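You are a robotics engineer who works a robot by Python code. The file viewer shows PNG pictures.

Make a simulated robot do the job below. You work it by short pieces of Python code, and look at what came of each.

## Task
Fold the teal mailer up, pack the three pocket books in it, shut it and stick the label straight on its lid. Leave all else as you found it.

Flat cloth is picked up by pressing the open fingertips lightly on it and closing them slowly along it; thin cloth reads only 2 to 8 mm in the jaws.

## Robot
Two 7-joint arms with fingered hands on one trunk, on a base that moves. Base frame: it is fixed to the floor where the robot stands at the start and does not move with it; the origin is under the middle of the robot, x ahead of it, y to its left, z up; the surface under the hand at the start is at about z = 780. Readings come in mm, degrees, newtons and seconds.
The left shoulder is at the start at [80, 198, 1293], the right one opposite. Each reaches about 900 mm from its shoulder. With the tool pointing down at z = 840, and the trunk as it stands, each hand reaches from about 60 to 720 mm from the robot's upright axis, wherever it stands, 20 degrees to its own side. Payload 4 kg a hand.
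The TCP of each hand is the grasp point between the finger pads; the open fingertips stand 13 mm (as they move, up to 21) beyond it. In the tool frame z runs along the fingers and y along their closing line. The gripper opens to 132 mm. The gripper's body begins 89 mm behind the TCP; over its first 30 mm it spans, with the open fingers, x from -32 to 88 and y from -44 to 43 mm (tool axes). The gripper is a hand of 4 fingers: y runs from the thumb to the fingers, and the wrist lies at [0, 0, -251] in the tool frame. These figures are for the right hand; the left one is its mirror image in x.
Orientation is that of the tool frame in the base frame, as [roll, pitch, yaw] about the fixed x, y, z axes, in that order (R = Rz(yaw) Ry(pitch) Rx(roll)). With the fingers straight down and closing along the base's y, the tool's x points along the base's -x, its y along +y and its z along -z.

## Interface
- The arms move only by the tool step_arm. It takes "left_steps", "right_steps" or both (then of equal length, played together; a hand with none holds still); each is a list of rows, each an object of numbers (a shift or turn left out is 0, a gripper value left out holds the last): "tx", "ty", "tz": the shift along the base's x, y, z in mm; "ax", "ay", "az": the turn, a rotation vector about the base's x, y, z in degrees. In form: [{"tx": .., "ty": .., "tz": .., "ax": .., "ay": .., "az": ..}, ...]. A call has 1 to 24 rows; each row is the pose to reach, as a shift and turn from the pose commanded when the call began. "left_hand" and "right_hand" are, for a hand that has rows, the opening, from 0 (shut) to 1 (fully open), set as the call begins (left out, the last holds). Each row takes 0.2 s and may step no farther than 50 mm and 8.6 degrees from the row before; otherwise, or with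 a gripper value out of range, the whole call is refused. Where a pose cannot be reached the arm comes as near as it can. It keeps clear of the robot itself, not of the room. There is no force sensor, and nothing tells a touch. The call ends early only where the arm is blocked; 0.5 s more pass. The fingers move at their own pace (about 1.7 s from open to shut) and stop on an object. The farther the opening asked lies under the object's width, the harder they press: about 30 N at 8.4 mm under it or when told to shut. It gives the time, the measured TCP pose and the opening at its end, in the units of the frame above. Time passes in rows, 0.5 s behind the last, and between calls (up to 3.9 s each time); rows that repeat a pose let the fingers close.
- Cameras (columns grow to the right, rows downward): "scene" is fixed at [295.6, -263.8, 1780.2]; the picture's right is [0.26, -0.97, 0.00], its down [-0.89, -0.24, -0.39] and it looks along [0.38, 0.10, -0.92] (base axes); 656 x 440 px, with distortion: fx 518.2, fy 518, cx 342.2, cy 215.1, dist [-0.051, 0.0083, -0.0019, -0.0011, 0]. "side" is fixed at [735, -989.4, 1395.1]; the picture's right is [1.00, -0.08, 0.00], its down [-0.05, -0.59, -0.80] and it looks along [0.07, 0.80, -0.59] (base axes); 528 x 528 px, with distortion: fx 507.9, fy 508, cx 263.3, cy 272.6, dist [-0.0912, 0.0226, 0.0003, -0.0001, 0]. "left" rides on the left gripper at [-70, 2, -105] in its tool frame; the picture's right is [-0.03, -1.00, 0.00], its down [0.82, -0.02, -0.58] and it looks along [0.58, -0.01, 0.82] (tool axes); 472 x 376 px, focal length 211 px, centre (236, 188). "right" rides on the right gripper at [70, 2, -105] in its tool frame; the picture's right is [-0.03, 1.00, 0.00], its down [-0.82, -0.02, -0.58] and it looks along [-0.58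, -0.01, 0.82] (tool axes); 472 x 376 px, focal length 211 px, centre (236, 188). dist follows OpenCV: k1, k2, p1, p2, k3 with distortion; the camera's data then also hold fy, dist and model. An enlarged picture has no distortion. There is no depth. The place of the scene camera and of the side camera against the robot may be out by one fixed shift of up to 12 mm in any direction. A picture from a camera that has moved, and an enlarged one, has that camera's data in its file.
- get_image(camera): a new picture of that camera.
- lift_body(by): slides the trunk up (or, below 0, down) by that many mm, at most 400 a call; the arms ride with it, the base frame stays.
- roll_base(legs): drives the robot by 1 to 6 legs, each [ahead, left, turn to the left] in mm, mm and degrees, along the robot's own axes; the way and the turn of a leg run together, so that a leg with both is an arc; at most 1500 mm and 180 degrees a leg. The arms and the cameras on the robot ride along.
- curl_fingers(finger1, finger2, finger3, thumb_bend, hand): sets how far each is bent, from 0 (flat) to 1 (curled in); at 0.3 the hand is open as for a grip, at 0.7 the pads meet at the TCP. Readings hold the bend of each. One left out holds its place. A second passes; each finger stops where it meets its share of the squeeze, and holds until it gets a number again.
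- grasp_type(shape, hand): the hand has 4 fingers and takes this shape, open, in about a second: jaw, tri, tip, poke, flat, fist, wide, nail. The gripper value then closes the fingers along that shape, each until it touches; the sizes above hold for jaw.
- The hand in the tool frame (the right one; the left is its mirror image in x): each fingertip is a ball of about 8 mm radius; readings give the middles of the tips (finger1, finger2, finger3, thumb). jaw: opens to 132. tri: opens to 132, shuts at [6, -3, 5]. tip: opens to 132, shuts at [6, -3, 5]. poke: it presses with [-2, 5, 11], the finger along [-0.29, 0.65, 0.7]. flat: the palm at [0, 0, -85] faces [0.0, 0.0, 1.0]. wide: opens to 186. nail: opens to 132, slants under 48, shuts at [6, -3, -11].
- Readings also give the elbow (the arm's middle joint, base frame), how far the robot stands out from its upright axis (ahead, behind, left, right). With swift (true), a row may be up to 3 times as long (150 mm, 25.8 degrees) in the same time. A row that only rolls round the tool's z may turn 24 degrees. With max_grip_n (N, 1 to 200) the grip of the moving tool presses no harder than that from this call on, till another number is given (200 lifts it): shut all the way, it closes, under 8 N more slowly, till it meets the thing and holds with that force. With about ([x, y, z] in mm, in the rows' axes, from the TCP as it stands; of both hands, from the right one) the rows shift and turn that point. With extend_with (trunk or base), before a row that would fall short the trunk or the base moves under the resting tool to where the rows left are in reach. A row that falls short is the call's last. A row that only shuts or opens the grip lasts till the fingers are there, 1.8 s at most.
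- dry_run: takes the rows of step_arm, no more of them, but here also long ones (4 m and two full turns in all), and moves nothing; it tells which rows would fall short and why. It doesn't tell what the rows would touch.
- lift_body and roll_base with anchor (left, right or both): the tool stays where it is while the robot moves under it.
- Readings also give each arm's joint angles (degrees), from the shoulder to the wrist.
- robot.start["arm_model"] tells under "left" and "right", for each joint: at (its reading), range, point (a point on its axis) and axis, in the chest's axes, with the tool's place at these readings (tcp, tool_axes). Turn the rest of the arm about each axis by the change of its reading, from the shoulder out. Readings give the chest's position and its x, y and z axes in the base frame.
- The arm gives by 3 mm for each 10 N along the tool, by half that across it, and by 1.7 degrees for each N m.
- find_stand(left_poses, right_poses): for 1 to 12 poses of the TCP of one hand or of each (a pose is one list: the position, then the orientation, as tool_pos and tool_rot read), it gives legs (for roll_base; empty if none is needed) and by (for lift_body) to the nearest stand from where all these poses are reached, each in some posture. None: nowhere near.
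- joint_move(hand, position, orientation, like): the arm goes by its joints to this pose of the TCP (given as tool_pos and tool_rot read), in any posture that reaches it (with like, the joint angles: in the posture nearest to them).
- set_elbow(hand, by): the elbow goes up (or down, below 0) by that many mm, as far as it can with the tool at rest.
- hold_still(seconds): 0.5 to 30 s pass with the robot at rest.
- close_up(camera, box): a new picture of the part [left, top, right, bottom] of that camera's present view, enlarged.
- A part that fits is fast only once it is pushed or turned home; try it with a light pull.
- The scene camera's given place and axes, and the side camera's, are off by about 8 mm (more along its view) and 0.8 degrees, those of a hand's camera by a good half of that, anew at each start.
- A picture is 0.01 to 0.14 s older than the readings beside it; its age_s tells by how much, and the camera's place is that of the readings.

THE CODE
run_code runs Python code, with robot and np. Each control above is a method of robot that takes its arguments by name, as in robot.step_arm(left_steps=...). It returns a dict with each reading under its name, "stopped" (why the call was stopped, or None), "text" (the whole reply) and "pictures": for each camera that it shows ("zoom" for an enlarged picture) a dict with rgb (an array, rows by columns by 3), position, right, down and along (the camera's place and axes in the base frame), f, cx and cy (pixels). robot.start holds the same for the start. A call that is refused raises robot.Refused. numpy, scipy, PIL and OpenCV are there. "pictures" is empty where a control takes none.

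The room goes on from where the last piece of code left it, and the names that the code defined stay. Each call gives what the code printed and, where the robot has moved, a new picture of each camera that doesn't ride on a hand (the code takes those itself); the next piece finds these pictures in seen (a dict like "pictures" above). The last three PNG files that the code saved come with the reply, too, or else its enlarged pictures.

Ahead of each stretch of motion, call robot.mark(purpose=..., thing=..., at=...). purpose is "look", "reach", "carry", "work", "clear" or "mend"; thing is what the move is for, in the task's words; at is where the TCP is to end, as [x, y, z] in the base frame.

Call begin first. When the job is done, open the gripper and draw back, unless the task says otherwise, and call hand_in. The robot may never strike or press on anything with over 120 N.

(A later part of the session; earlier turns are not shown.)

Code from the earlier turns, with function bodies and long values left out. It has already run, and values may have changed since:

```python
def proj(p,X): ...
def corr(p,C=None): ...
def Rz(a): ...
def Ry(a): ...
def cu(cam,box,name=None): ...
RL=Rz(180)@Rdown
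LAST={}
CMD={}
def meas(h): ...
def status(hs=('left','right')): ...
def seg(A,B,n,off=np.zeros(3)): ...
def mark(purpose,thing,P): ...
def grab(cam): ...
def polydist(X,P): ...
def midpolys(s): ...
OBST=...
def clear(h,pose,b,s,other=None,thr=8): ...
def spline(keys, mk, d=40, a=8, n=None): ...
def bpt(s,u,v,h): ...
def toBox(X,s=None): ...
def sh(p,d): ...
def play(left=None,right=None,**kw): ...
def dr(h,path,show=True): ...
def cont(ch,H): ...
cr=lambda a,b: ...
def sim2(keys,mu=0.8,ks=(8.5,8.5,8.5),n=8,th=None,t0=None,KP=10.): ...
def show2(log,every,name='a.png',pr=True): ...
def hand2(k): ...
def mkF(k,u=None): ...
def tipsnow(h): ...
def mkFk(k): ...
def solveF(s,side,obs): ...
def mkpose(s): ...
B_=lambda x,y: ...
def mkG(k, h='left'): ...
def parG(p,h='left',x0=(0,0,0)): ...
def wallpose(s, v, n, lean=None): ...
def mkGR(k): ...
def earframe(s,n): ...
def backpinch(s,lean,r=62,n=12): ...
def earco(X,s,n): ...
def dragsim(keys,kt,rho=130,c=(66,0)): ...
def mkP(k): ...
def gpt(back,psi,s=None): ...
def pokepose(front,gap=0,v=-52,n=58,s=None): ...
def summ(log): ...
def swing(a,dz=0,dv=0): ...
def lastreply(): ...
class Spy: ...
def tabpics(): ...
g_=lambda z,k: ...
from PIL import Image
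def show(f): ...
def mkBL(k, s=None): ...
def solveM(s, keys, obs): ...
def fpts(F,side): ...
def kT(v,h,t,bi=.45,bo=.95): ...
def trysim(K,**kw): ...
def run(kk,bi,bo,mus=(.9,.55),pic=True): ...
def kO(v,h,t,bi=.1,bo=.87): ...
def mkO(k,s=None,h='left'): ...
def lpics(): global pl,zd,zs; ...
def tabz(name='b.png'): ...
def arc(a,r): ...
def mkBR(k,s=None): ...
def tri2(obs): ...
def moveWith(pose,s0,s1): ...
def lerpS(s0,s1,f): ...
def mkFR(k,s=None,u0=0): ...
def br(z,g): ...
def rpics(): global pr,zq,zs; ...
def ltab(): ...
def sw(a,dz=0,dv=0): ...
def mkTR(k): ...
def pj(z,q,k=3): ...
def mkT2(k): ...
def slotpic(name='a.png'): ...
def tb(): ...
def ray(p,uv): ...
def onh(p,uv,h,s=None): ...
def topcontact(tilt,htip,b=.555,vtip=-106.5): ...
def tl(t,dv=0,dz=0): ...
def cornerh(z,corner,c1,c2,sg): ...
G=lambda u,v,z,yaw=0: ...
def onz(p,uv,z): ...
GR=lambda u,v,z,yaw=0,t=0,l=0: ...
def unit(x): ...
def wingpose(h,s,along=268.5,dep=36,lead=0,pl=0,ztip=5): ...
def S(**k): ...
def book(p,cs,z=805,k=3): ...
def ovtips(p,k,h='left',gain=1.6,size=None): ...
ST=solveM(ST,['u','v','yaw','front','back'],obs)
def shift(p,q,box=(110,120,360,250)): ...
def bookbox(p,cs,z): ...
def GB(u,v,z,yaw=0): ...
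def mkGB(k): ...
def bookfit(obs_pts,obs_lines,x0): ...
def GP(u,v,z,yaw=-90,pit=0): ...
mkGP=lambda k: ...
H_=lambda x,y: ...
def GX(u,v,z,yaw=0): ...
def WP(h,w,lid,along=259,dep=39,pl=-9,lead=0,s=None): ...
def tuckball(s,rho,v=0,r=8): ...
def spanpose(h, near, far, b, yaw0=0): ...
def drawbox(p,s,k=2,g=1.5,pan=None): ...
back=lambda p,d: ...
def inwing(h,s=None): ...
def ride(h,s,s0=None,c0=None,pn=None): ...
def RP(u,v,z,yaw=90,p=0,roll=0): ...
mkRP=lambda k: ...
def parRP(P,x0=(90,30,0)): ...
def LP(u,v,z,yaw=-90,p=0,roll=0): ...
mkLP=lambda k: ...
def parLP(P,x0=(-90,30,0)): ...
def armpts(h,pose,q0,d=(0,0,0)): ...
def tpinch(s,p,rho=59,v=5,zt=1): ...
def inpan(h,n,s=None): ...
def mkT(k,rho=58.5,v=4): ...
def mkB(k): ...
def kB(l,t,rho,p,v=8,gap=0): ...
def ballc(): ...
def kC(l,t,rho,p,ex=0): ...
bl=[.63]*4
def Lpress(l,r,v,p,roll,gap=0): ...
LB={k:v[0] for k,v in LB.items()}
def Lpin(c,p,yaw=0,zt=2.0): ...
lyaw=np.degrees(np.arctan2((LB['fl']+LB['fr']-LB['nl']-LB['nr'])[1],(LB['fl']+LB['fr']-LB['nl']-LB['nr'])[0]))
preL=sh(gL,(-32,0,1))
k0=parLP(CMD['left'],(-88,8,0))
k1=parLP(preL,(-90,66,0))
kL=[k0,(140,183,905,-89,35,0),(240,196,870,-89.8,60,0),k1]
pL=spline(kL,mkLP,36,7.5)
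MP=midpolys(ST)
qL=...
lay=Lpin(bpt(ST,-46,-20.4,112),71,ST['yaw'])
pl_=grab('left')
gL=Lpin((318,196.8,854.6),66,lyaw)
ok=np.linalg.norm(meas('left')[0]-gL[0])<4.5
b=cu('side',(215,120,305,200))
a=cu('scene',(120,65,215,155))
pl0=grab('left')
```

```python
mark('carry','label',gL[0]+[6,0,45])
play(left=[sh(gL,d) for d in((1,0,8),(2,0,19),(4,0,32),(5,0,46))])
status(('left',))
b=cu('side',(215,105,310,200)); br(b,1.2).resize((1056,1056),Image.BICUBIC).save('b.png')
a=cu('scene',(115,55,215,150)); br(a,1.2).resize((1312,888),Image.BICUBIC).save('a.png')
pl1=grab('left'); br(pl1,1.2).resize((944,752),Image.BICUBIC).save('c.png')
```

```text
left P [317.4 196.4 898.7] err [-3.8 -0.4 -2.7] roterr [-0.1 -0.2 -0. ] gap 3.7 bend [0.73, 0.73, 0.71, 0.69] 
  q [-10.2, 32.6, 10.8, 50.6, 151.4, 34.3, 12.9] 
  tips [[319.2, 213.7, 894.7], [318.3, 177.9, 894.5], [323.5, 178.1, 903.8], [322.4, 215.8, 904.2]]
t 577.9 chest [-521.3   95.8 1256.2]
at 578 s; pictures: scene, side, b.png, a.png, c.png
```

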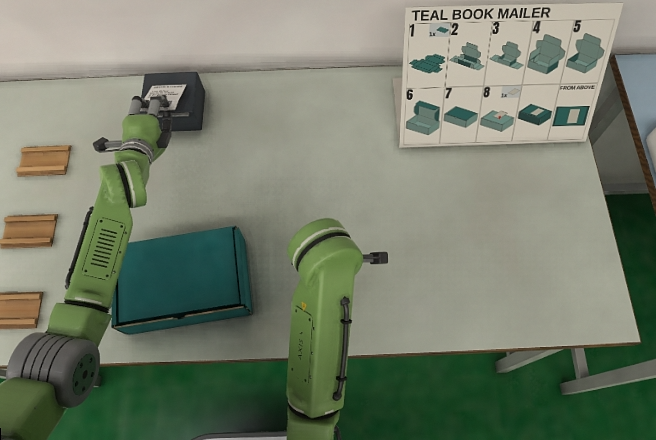

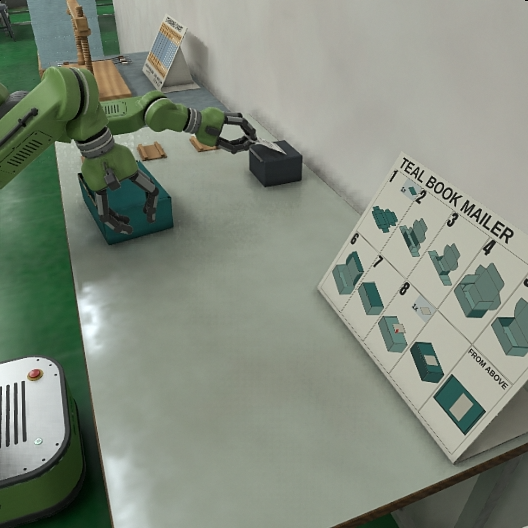

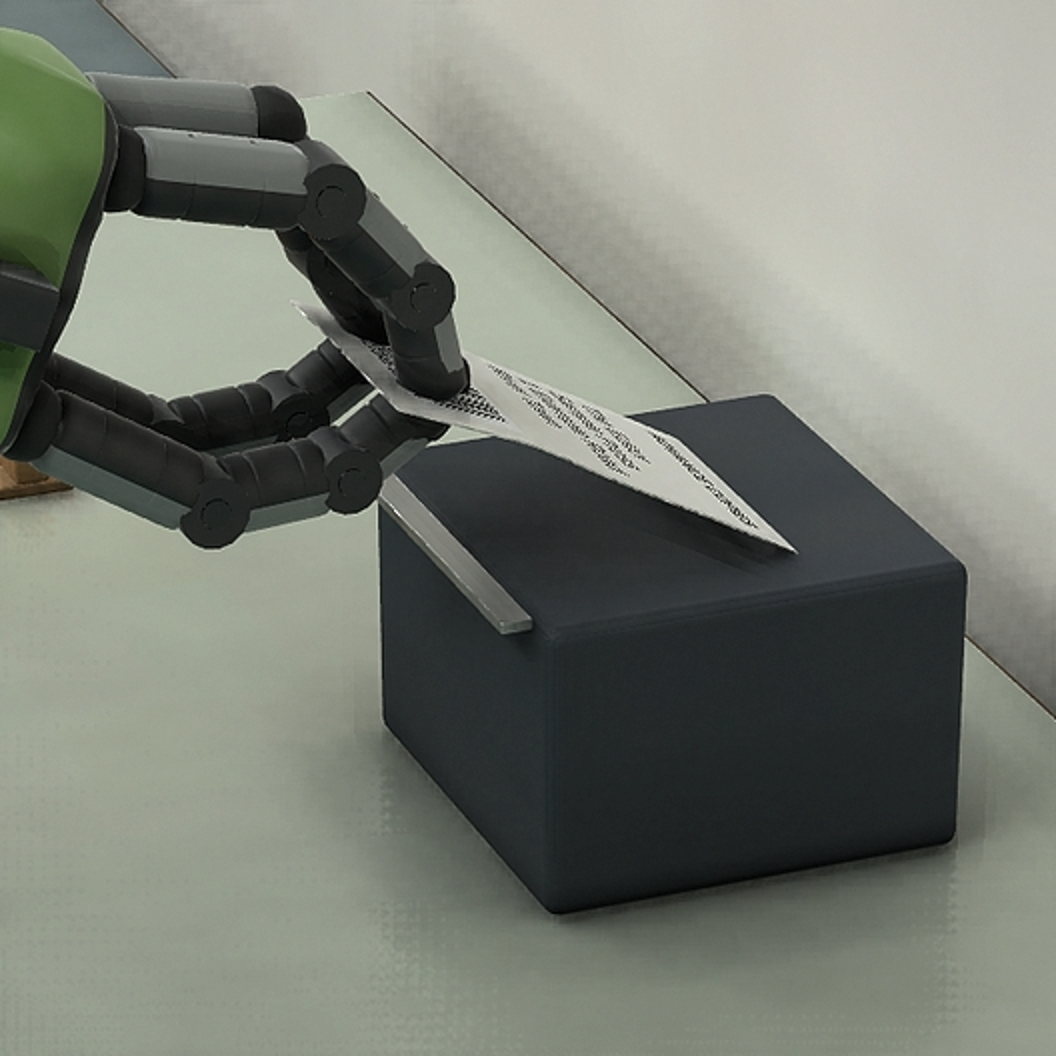

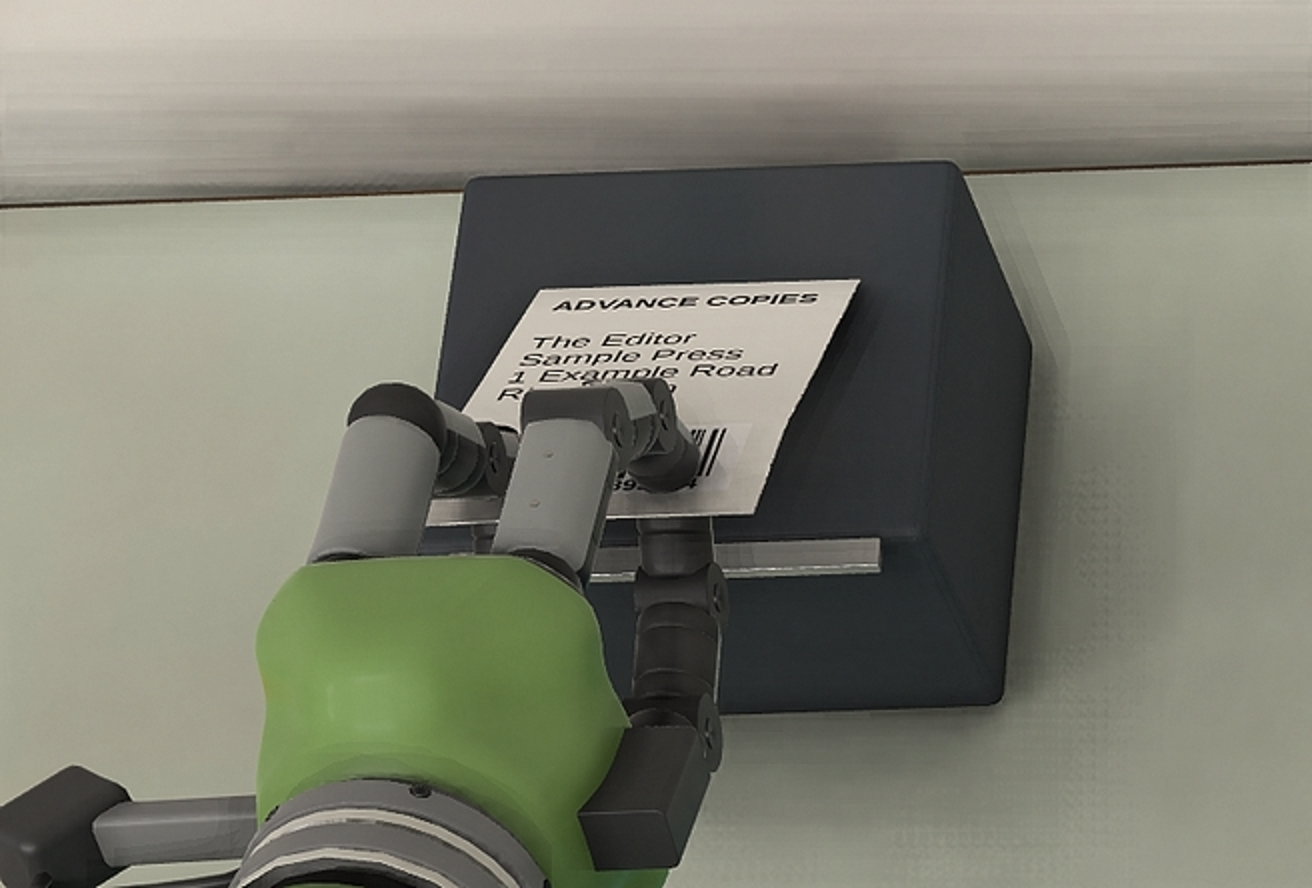

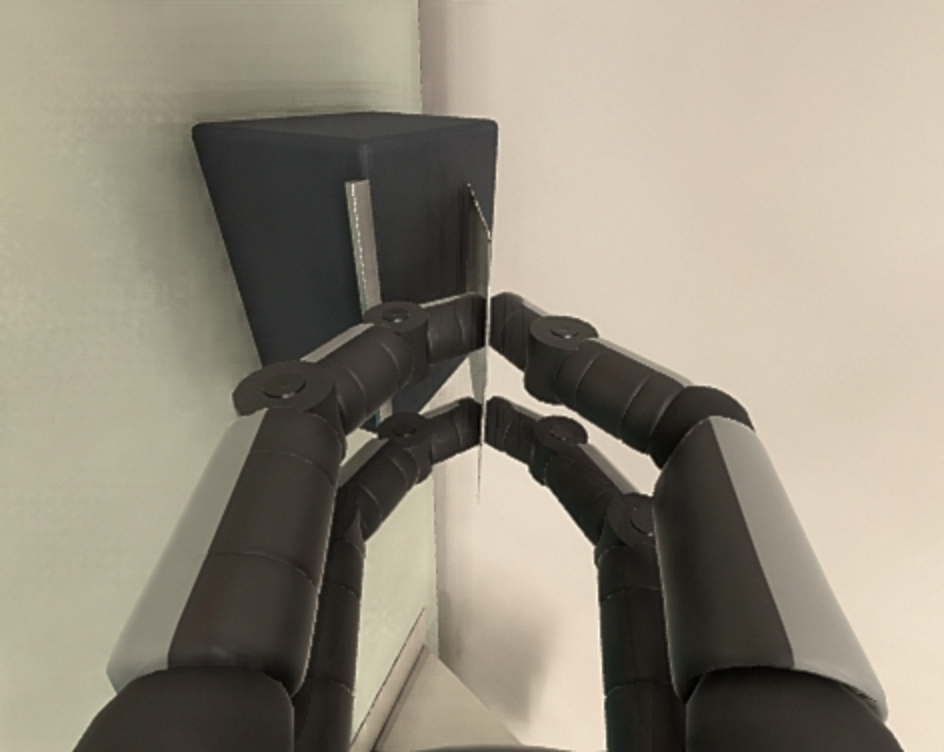

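```python
fr=tri2([(a,B_(860,279)),(b,B_(797,553))]); nr=tri2([(a,B_(754,514)),(b,B_(398,412))]); fl=tri2([(a,B_(540,289)),(b,B_(656,428))])
print(fr,nr,fl); P,R=meas('left'); print([((X[0]-P)@R).round(1) for X in(fr,nr,fl)], np.linalg.norm(fr[0]-nr[0]))
z=cu('scene',(100,215,270,340)); br(z,1.7).resize((1312,888),Image.BICUBIC).save('a.png')
pr_=grab('right'); drawbox(pr_,ST,g=1.3,pan=['lid','outR']).save('b.png')
```

```text
(array([413.06, 157.94, 856.3 ]), array([-0. ,  0.3,  0.2, -0.2])) (array([310.55, 158.23, 906.95]), array([ 0. , -0.3, -0.3,  0.2])) (array([407.7 , 231.86, 861.83]), array([-0.1,  2.5,  2.1, -1.7]))
[array([ 38.7,   0.3, 104.6]), array([38.2, -4.7, -9.7]), array([-35.2,  -2.8,  97.6])] 114.3432939241685
at 578 s; pictures: a.png, b.png
```

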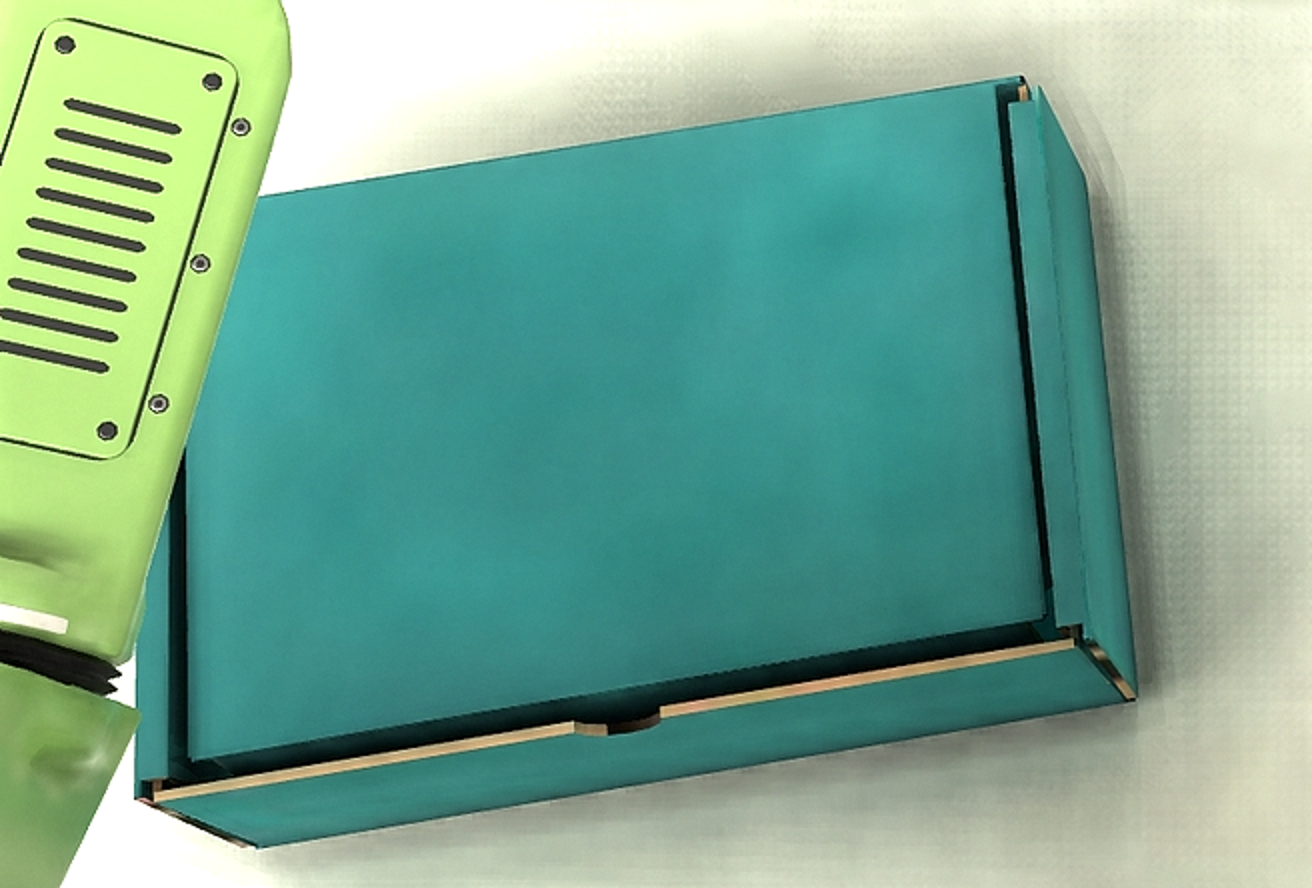

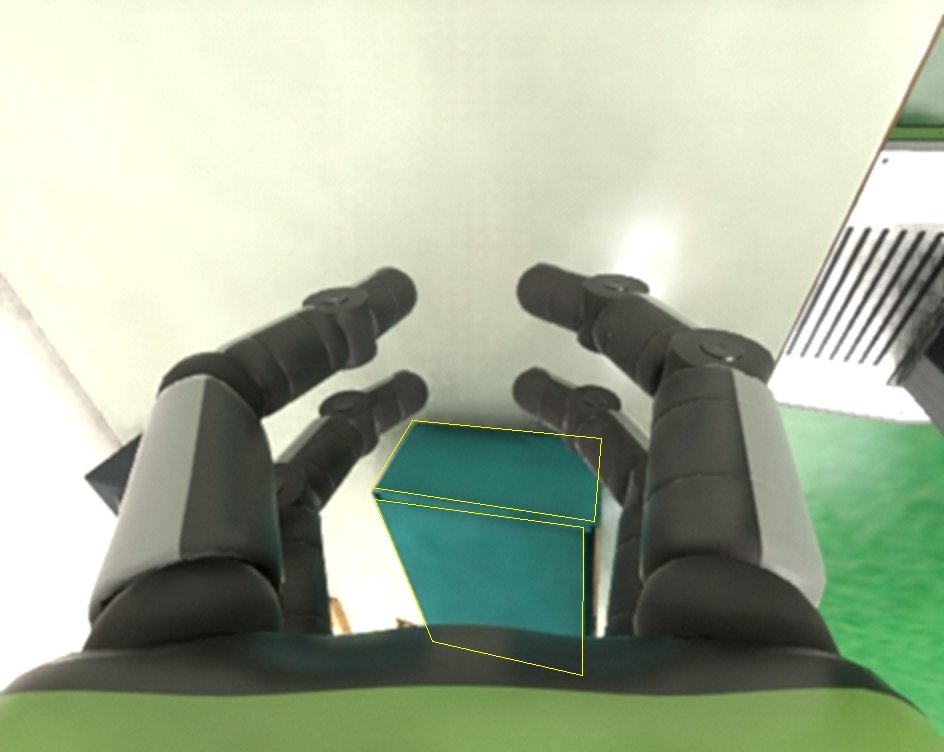

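```python
def oz(p,x,y,zz): 
    X=onz(p,B_(x,y),zz); return np.array(X)
b1,b2=oz(z,259,196,859),oz(z,1020,75,859); f1,f2=oz(z,188,760,854),oz(z,1046,616,854); r1=oz(z,996,84,859)
print(b1,b2,f1,f2,r1)
yw=lambda a,b:np.degrees(np.arctan2(-(a-b)[0],(a-b)[1]))
print('yaw back',yw(b1,b2),'front',yw(f1,f2),'right',np.degrees(np.arctan2((r1-f2)[1],(r1-f2)[0])),[toBox(X).round(1) for X in(b1,b2,f1,f2,r1)])
def mkLn(k): return Lpin(k[:3],k[3],k[4])
cn=CMD['left'][0]+CMD['left'][1]@[0,0,2]; tgt=bpt(ST,-46,-20.4,0)
keys=[(*cn,66,lyaw),(312,196,935,68,0.3),(250,187,952,70,1.5),(80,145,955,70,5),(tgt[0]+25,tgt[1]+4,950,70,7.3),(tgt[0],tgt[1],940,70,7.5)]
pL=spline(keys,mkLn,32,6); print(len(pL)); qL=LAST['left_joint angles']; Rh=(meas('right'),[.62]*4)
for P in pL:
    qL,e,A=armpts('left',P,qL); print(P[0].round(0),qL.round(0),round(e),clear('left',P,[.7]*4,ST,other=Rh,thr=20))
dr('left',pL+[Lpin((tgt[0],tgt[1],892),70,7.5),Lpin((tgt[0],tgt[1],880),50,7.5)])
```

```text
[ 41.76 238.51 859.  ] [ 69.41  32.29 859.  ] [-111.08  238.83  854.  ] [-81.72  19.5  854.  ] [ 66.98  38.8  859.  ]
yaw back 7.635139960168787 front 7.624807676261576 right 7.39675885629689 [array([80., 89., 76.]), array([  80.5, -119. ,   76. ]), array([-71.5, 109.3,  71. ]), array([ -71., -112.,   71.]), array([  78.9, -112.3,   76. ])]
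14
[314. 196. 931.] [-10.  21.  45.  24. 148.  29.  20.] 0 []
[288. 193. 946.] [-12.  10.  57.  25. 145.  30.  22.] 0 []
[258. 189. 952.] [-13.   1.  67.  26. 141.  32.  25.] 0 []
[228. 183. 953.] [-15.  -8.  72.  31. 138.  35.  27.] 0 []
[198. 176. 954.] [-17. -15.  72.  41. 135.  40.  27.] 0 []
[168. 168. 955.] [-20. -21.  70.  52. 132.  45.  27.] 0 []
[138. 160. 955.] [-23. -25.  67.  61. 128.  50.  27.] 0 []
[108. 152. 956.] [-27. -27.  61.  72. 124.  56.  27.] 0 []
[ 78. 145. 956.] [-31. -22.  44.  90. 120.  64.  24.] 0 []
[ 48. 138. 955.] [-35. -17.  30. 103. 116.  71.  22.] 0 []
[ 18. 131. 955.] [-40. -19.  27. 108. 110.  76.  24.] 0 []
[-12. 124. 953.] [-45. -22.  27. 111. 104.  81.  26.] 0 []
[-42. 118. 951.] [-51. -24.  27. 113.  98.  86.  28.] 0 []
[-71. 113. 941.] [-57. -26.  25. 115.  92.  91.  31.] 0 []
19 every row is in reach
at 578 s; pictures: scene, side
```

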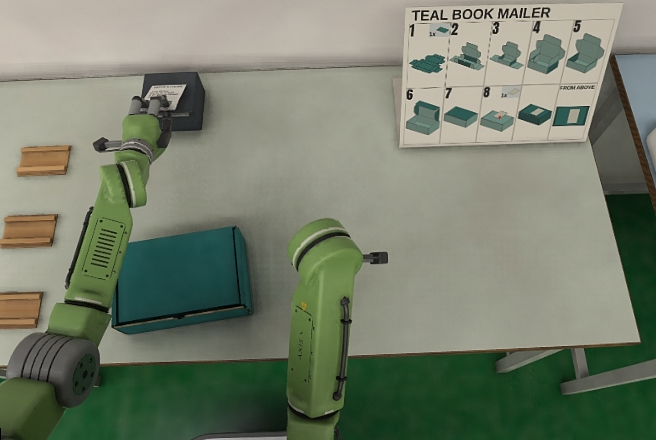

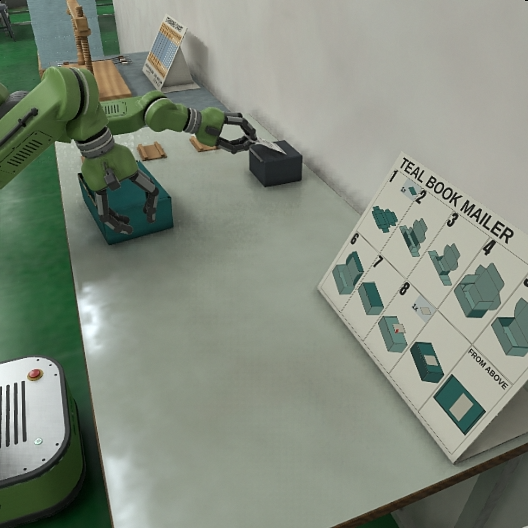

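```python
ST.update(yaw=7.6)
mark('carry','label',pL[-1][0])
play(left=pL[:5]); rest=pL[5:]
status(('left',))
b=cu('side',(165,80,255,170)); br(b,1.2).resize((1056,1056),Image.BICUBIC).save('b.png')
a=cu('scene',(100,95,200,175)); br(a,1.2).resize((1312,888),Image.BICUBIC).save('a.png')
pl1=grab('left'); br(pl1,1.2).resize((944,752),Image.BICUBIC).save('c.png')
```

```text
left P [194.3 175.2 953.2] err [-3.2 -0.8 -1.1] roterr [-0.2 -0.1 -0.4] gap 3.7 bend [0.73, 0.73, 0.71, 0.69] 
  q [-17.2, 3.2, 25.9, 82.7, 140.0, 53.4, 11.8] 
  tips [[195.7, 192.6, 949.3], [196.2, 156.8, 949.1], [200.7, 157.1, 958.7], [198.2, 194.7, 959.0]]
t 579.4 chest [-521.8   95.8 1256.3]
at 579 s; pictures: scene, side, b.png, a.png, c.png
```

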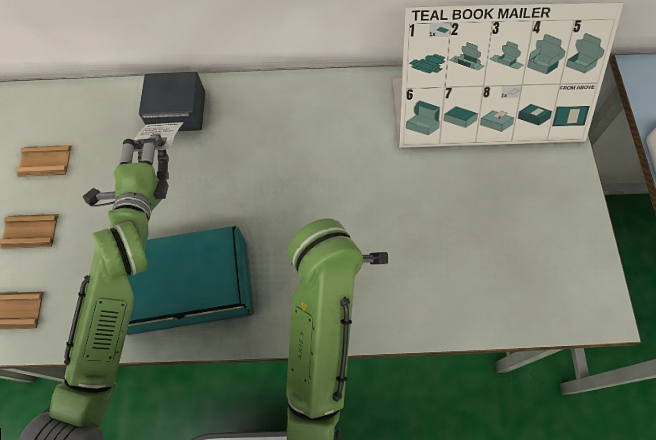

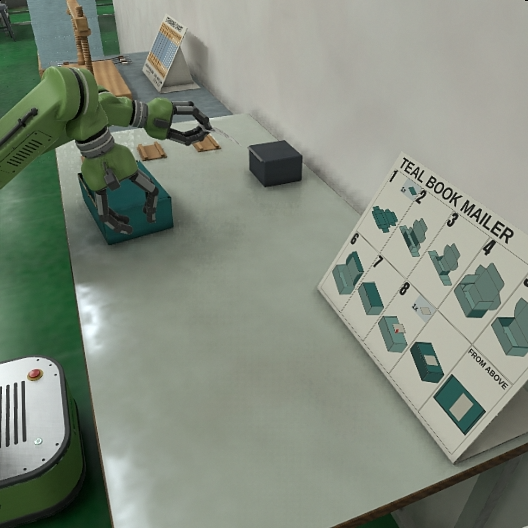

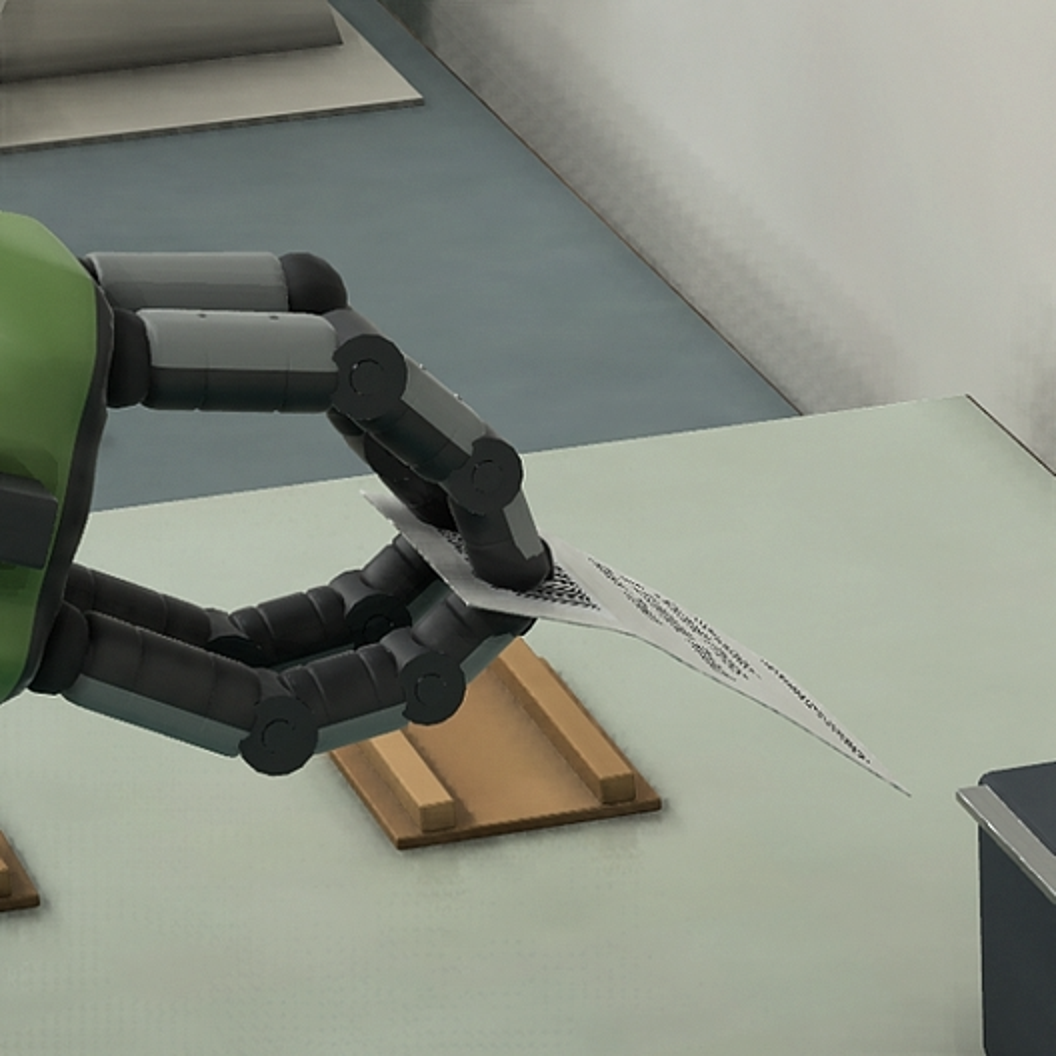

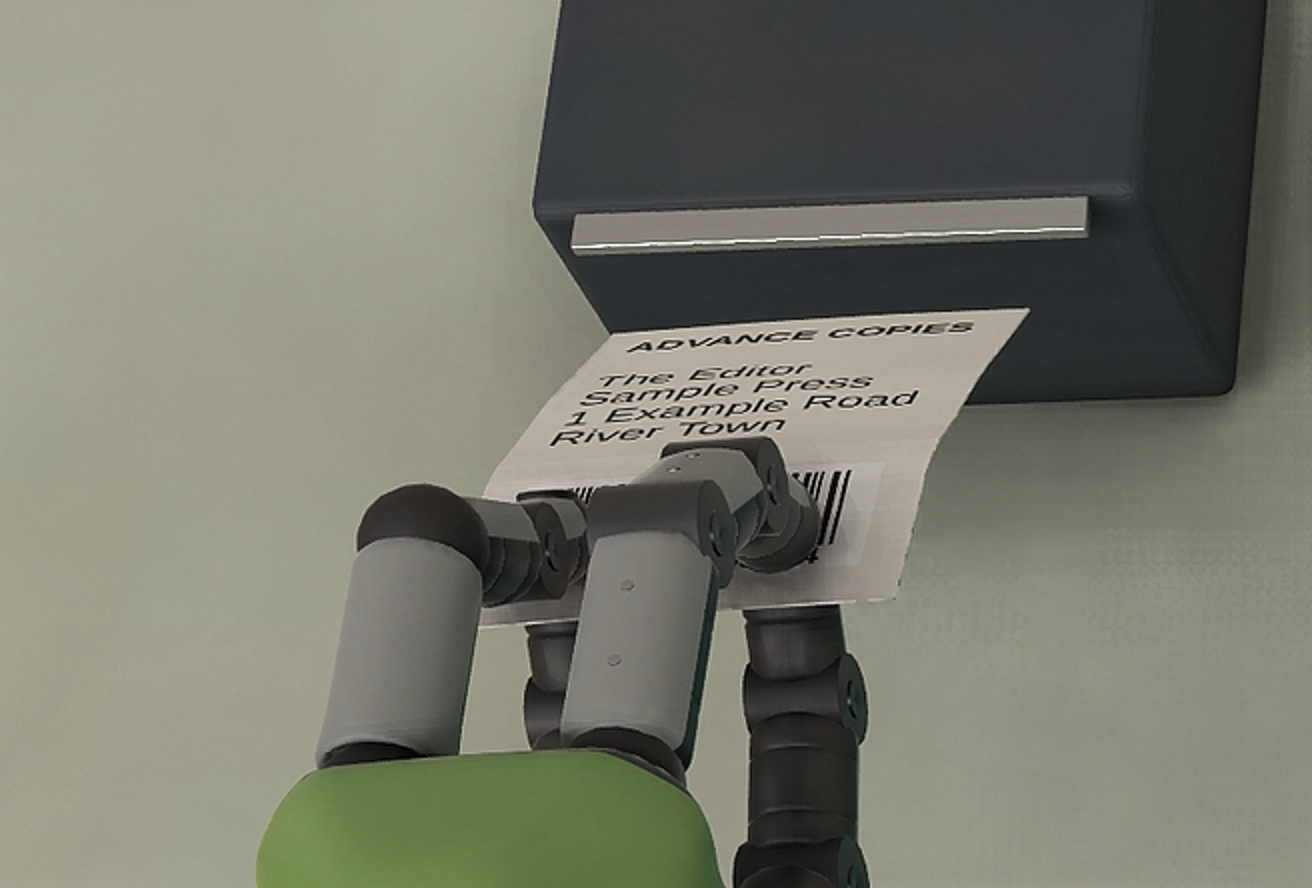

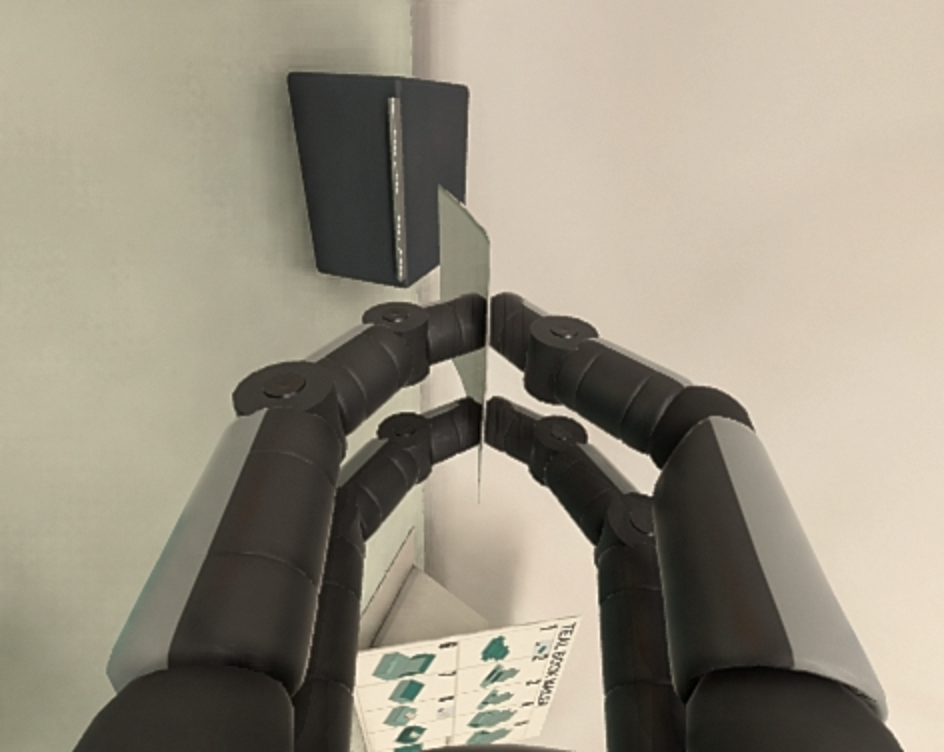

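```python
import inspect
print(ST)
print(len(rest))
for p in rest: print(p[0] if isinstance(p,tuple) else p)
status(['left','right'])
```

```text
<lambda> (k)
{'u': -25.9, 'v': 139.8, 'yaw': 7.6, 'front': 88.6, 'beR': 90, 'feR': 90, 'back': 88.6, 'lid': 93.3, 'feL': 90, 'beL': 90, 'wL': 87, 'outL': 90, 'strL': 90, 'inL': 90, 'pitch': 0, 'roll': 0, 'dz': 0, 'outR': 90, 'strR': 90, 'inR': 90, 'wR': 87, 'tuck': 86}
9
[167.64 168.3  954.92]
[137.85 160.23 955.36]
[108.03 152.26 955.6 ]
[ 78.07 144.82 955.68]
[ 48.04 137.73 955.43]
[ 17.99 130.68 954.64]
[-12.1  123.97 953.2 ]
[-42.29 117.95 950.99]
[-70.71 113.33 940.68]
left P [194.3 175.2 953.2] err [-3.2 -0.8 -1.1] roterr [-0.2 -0.1 -0.4] gap 3.7 bend [0.73, 0.73, 0.71, 0.69] 
  q [-17.2, 3.2, 25.9, 82.7, 140.0, 53.4, 11.8] 
  tips [[195.7, 192.6, 949.3], [196.2, 156.8, 949.1], [200.7, 157.1, 958.7], [198.2, 194.7, 959.0]]
right P [ -31.3 -146.8  921.4] err [-1.3  1.  -0.2] roterr [-0.2 -0.1 -0. ] gap 29.8 bend [0.61, 0.62, 0.62, 0.61] 
  q [7.7, -27.4, 75.1, 76.8, 130.3, 138.0, -59.5] 
  tips [[-50.8, -165.4, 909.9], [-50.2, -128.9, 910.3], [-9.8, -128.3, 923.3], [-8.2, -164.7, 922.9]]
t 579.4 chest [-521.8   95.8 1256.3]
at 579 s; pictures: none, as the robot has not moved
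```

```python
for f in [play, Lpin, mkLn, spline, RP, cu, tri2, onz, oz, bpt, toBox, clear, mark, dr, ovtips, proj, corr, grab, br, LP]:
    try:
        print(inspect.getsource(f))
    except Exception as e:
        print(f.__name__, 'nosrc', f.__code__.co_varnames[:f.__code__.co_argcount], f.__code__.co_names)
from PIL import Image
s=grab('scene'); d=grab('side'); l=grab('left')
print(type(s), s.keys() if isinstance(s,dict) else None)
Image.fromarray(s['rgb']).resize((1312,880)).save('s.png')
Image.fromarray(d['rgb']).resize((1056,1056)).save('d.png')
Image.fromarray(l['rgb']).resize((944,752)).save('l.png')
```

```text
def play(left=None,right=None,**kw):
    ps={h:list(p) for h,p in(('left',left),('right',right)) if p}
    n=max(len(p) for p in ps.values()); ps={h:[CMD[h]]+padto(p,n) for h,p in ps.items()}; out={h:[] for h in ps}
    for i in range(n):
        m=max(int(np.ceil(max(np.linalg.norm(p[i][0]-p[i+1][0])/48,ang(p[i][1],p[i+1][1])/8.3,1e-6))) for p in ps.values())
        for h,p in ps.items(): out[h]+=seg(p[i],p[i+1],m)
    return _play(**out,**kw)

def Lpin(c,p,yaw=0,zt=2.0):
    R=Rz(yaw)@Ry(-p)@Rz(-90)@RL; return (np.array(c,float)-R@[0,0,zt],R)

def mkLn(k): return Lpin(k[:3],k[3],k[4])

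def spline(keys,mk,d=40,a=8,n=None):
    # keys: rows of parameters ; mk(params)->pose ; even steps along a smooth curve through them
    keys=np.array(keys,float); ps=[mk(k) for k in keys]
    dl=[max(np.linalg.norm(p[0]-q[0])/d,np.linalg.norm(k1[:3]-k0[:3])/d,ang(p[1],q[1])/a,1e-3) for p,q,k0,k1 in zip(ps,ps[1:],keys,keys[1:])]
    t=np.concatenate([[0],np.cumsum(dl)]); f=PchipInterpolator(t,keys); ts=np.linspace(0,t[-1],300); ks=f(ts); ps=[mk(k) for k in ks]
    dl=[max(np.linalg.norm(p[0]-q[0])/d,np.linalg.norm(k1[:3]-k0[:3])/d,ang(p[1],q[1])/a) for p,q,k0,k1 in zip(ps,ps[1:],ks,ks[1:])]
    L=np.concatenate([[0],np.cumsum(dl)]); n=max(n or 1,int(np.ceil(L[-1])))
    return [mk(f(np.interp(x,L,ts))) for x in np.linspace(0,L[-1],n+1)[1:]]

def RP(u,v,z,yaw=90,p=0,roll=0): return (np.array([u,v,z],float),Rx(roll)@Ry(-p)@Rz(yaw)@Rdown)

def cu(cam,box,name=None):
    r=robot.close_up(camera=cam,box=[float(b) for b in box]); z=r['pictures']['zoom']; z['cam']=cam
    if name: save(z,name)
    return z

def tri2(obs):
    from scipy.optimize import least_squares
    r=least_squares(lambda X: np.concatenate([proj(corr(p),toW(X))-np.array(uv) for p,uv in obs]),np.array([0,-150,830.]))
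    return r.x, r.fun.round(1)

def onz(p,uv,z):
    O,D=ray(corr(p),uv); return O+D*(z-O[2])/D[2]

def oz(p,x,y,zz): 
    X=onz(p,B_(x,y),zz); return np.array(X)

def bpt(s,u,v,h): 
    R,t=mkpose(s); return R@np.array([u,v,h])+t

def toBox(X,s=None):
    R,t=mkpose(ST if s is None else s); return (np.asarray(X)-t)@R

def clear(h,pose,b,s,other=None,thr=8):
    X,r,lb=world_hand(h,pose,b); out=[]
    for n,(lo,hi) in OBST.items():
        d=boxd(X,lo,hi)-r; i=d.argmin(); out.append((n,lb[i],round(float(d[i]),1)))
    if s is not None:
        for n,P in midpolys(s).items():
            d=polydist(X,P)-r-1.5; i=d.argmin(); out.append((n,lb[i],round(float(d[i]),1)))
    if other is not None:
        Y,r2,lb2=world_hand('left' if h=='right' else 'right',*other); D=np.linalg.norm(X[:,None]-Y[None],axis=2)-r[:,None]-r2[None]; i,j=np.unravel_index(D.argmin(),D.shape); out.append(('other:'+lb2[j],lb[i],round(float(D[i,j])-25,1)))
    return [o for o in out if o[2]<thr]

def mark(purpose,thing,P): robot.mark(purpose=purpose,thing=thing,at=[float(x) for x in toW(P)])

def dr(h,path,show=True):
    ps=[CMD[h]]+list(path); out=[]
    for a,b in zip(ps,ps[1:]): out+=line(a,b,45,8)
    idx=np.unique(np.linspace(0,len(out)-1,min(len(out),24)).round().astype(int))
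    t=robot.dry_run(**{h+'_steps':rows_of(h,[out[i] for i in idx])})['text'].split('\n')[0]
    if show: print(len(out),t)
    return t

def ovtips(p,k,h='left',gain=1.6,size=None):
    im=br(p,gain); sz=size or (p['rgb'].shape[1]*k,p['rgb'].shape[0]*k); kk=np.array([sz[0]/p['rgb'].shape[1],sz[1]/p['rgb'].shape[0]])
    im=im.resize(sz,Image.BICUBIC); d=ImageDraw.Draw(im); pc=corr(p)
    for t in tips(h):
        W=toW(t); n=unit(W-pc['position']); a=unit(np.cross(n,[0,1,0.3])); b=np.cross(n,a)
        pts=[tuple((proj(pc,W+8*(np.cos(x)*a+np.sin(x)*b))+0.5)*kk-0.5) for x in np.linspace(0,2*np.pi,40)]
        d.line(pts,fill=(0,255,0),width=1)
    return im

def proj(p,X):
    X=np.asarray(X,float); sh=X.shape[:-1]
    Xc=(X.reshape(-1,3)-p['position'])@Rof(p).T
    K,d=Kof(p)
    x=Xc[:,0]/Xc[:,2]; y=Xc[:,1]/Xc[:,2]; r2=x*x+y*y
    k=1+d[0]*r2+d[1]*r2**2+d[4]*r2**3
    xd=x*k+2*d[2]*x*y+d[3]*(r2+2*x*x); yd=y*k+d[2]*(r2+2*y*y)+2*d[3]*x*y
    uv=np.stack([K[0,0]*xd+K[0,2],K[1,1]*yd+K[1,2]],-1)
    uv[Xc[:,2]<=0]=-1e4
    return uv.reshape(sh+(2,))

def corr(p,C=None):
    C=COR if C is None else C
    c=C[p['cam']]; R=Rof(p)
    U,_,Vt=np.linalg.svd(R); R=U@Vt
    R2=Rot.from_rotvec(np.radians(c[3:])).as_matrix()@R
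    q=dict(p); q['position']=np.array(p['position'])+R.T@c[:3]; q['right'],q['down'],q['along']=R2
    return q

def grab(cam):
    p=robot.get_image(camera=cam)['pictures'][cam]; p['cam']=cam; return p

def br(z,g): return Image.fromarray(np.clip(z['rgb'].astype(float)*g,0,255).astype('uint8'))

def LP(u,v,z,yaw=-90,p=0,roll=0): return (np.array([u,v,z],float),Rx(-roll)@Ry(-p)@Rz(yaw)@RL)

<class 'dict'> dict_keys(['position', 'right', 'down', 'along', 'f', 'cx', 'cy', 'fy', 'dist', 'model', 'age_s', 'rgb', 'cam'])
at 579 s; pictures: s.png, d.png, l.png
```

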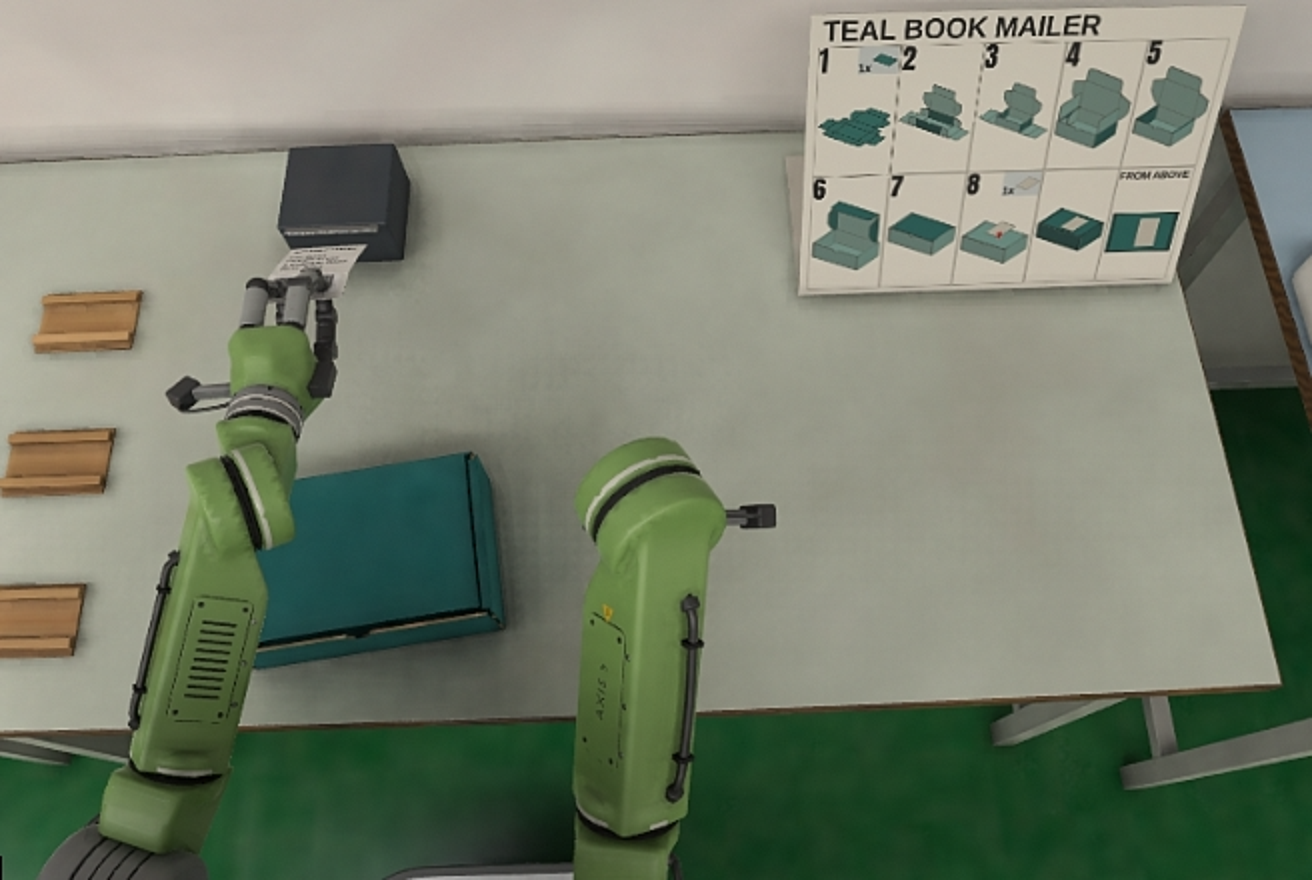

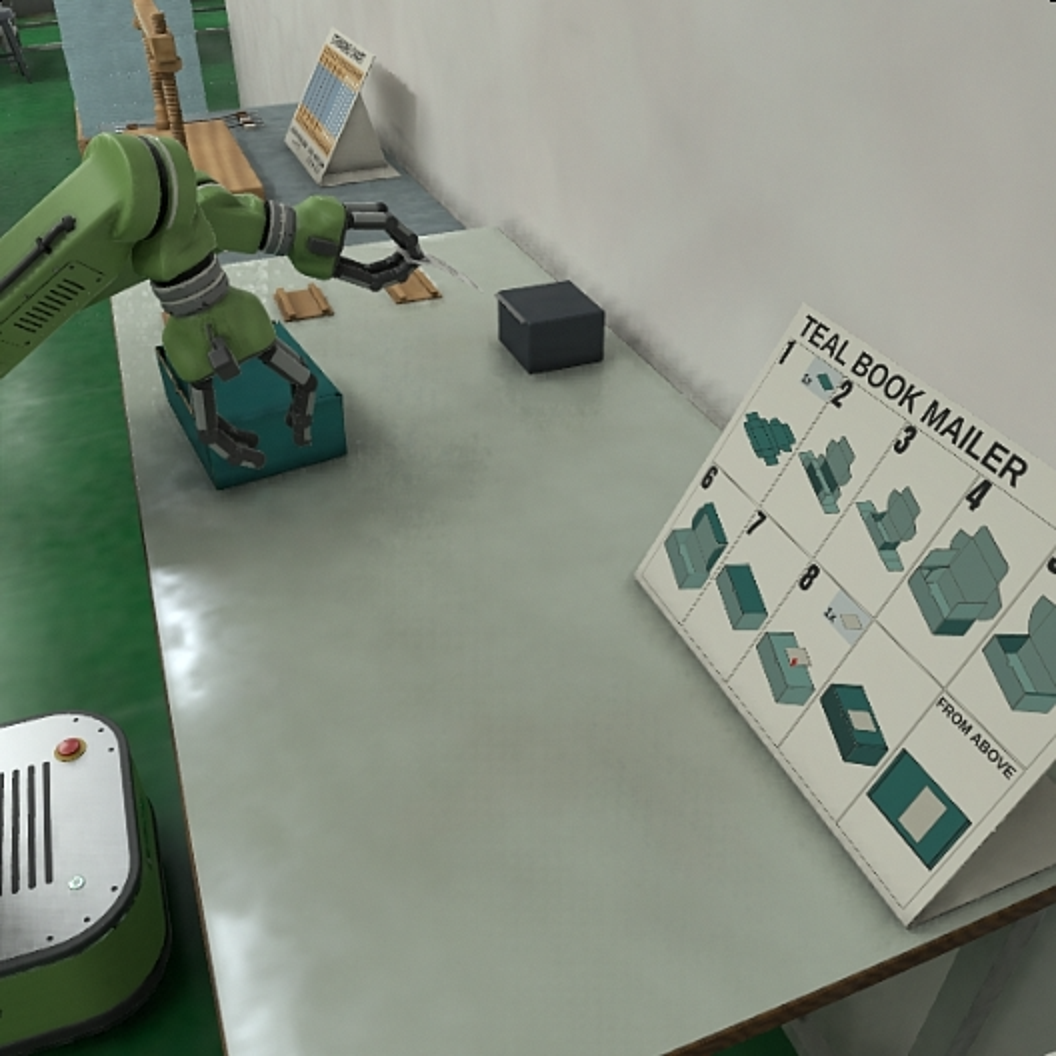

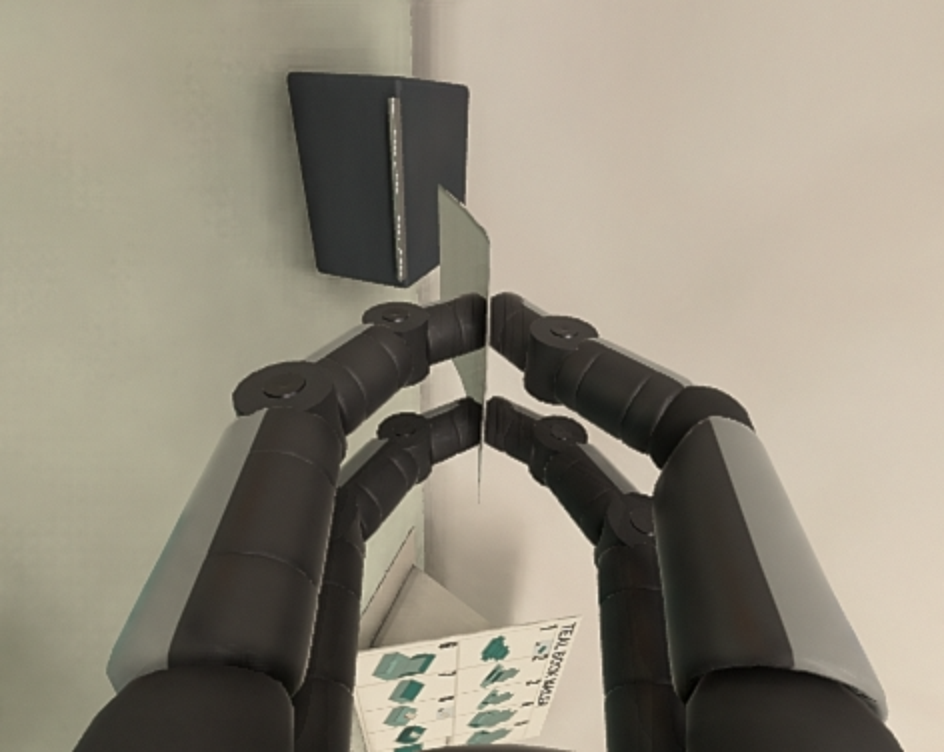

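```python
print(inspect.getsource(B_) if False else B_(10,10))
FR=tri2([(a,B_(1029,308)),(b,B_(911,796))]); NR=tri2([(a,B_(897,600)),(b,B_(467,603))])
print(FR,NR)
P=meas('left'); print(P)
for X in (FR[0],NR[0]): print((X-P[0])@P[1], X-P[0])
print(oz(a,610,334,FR[0][2]))
br(a,1.2).resize((1312,888),Image.BICUBIC).save('a.png'); br(b,1.2).resize((1056,1056),Image.BICUBIC).save('b.png')
```

```text
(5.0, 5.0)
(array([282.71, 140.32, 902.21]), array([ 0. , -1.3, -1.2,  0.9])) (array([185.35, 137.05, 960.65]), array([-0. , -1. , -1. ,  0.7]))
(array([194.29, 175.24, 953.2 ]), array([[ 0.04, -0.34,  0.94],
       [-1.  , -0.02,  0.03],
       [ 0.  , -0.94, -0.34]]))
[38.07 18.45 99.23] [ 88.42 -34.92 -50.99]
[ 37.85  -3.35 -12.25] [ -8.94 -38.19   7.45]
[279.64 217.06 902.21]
at 579 s; pictures: a.png, b.png
```

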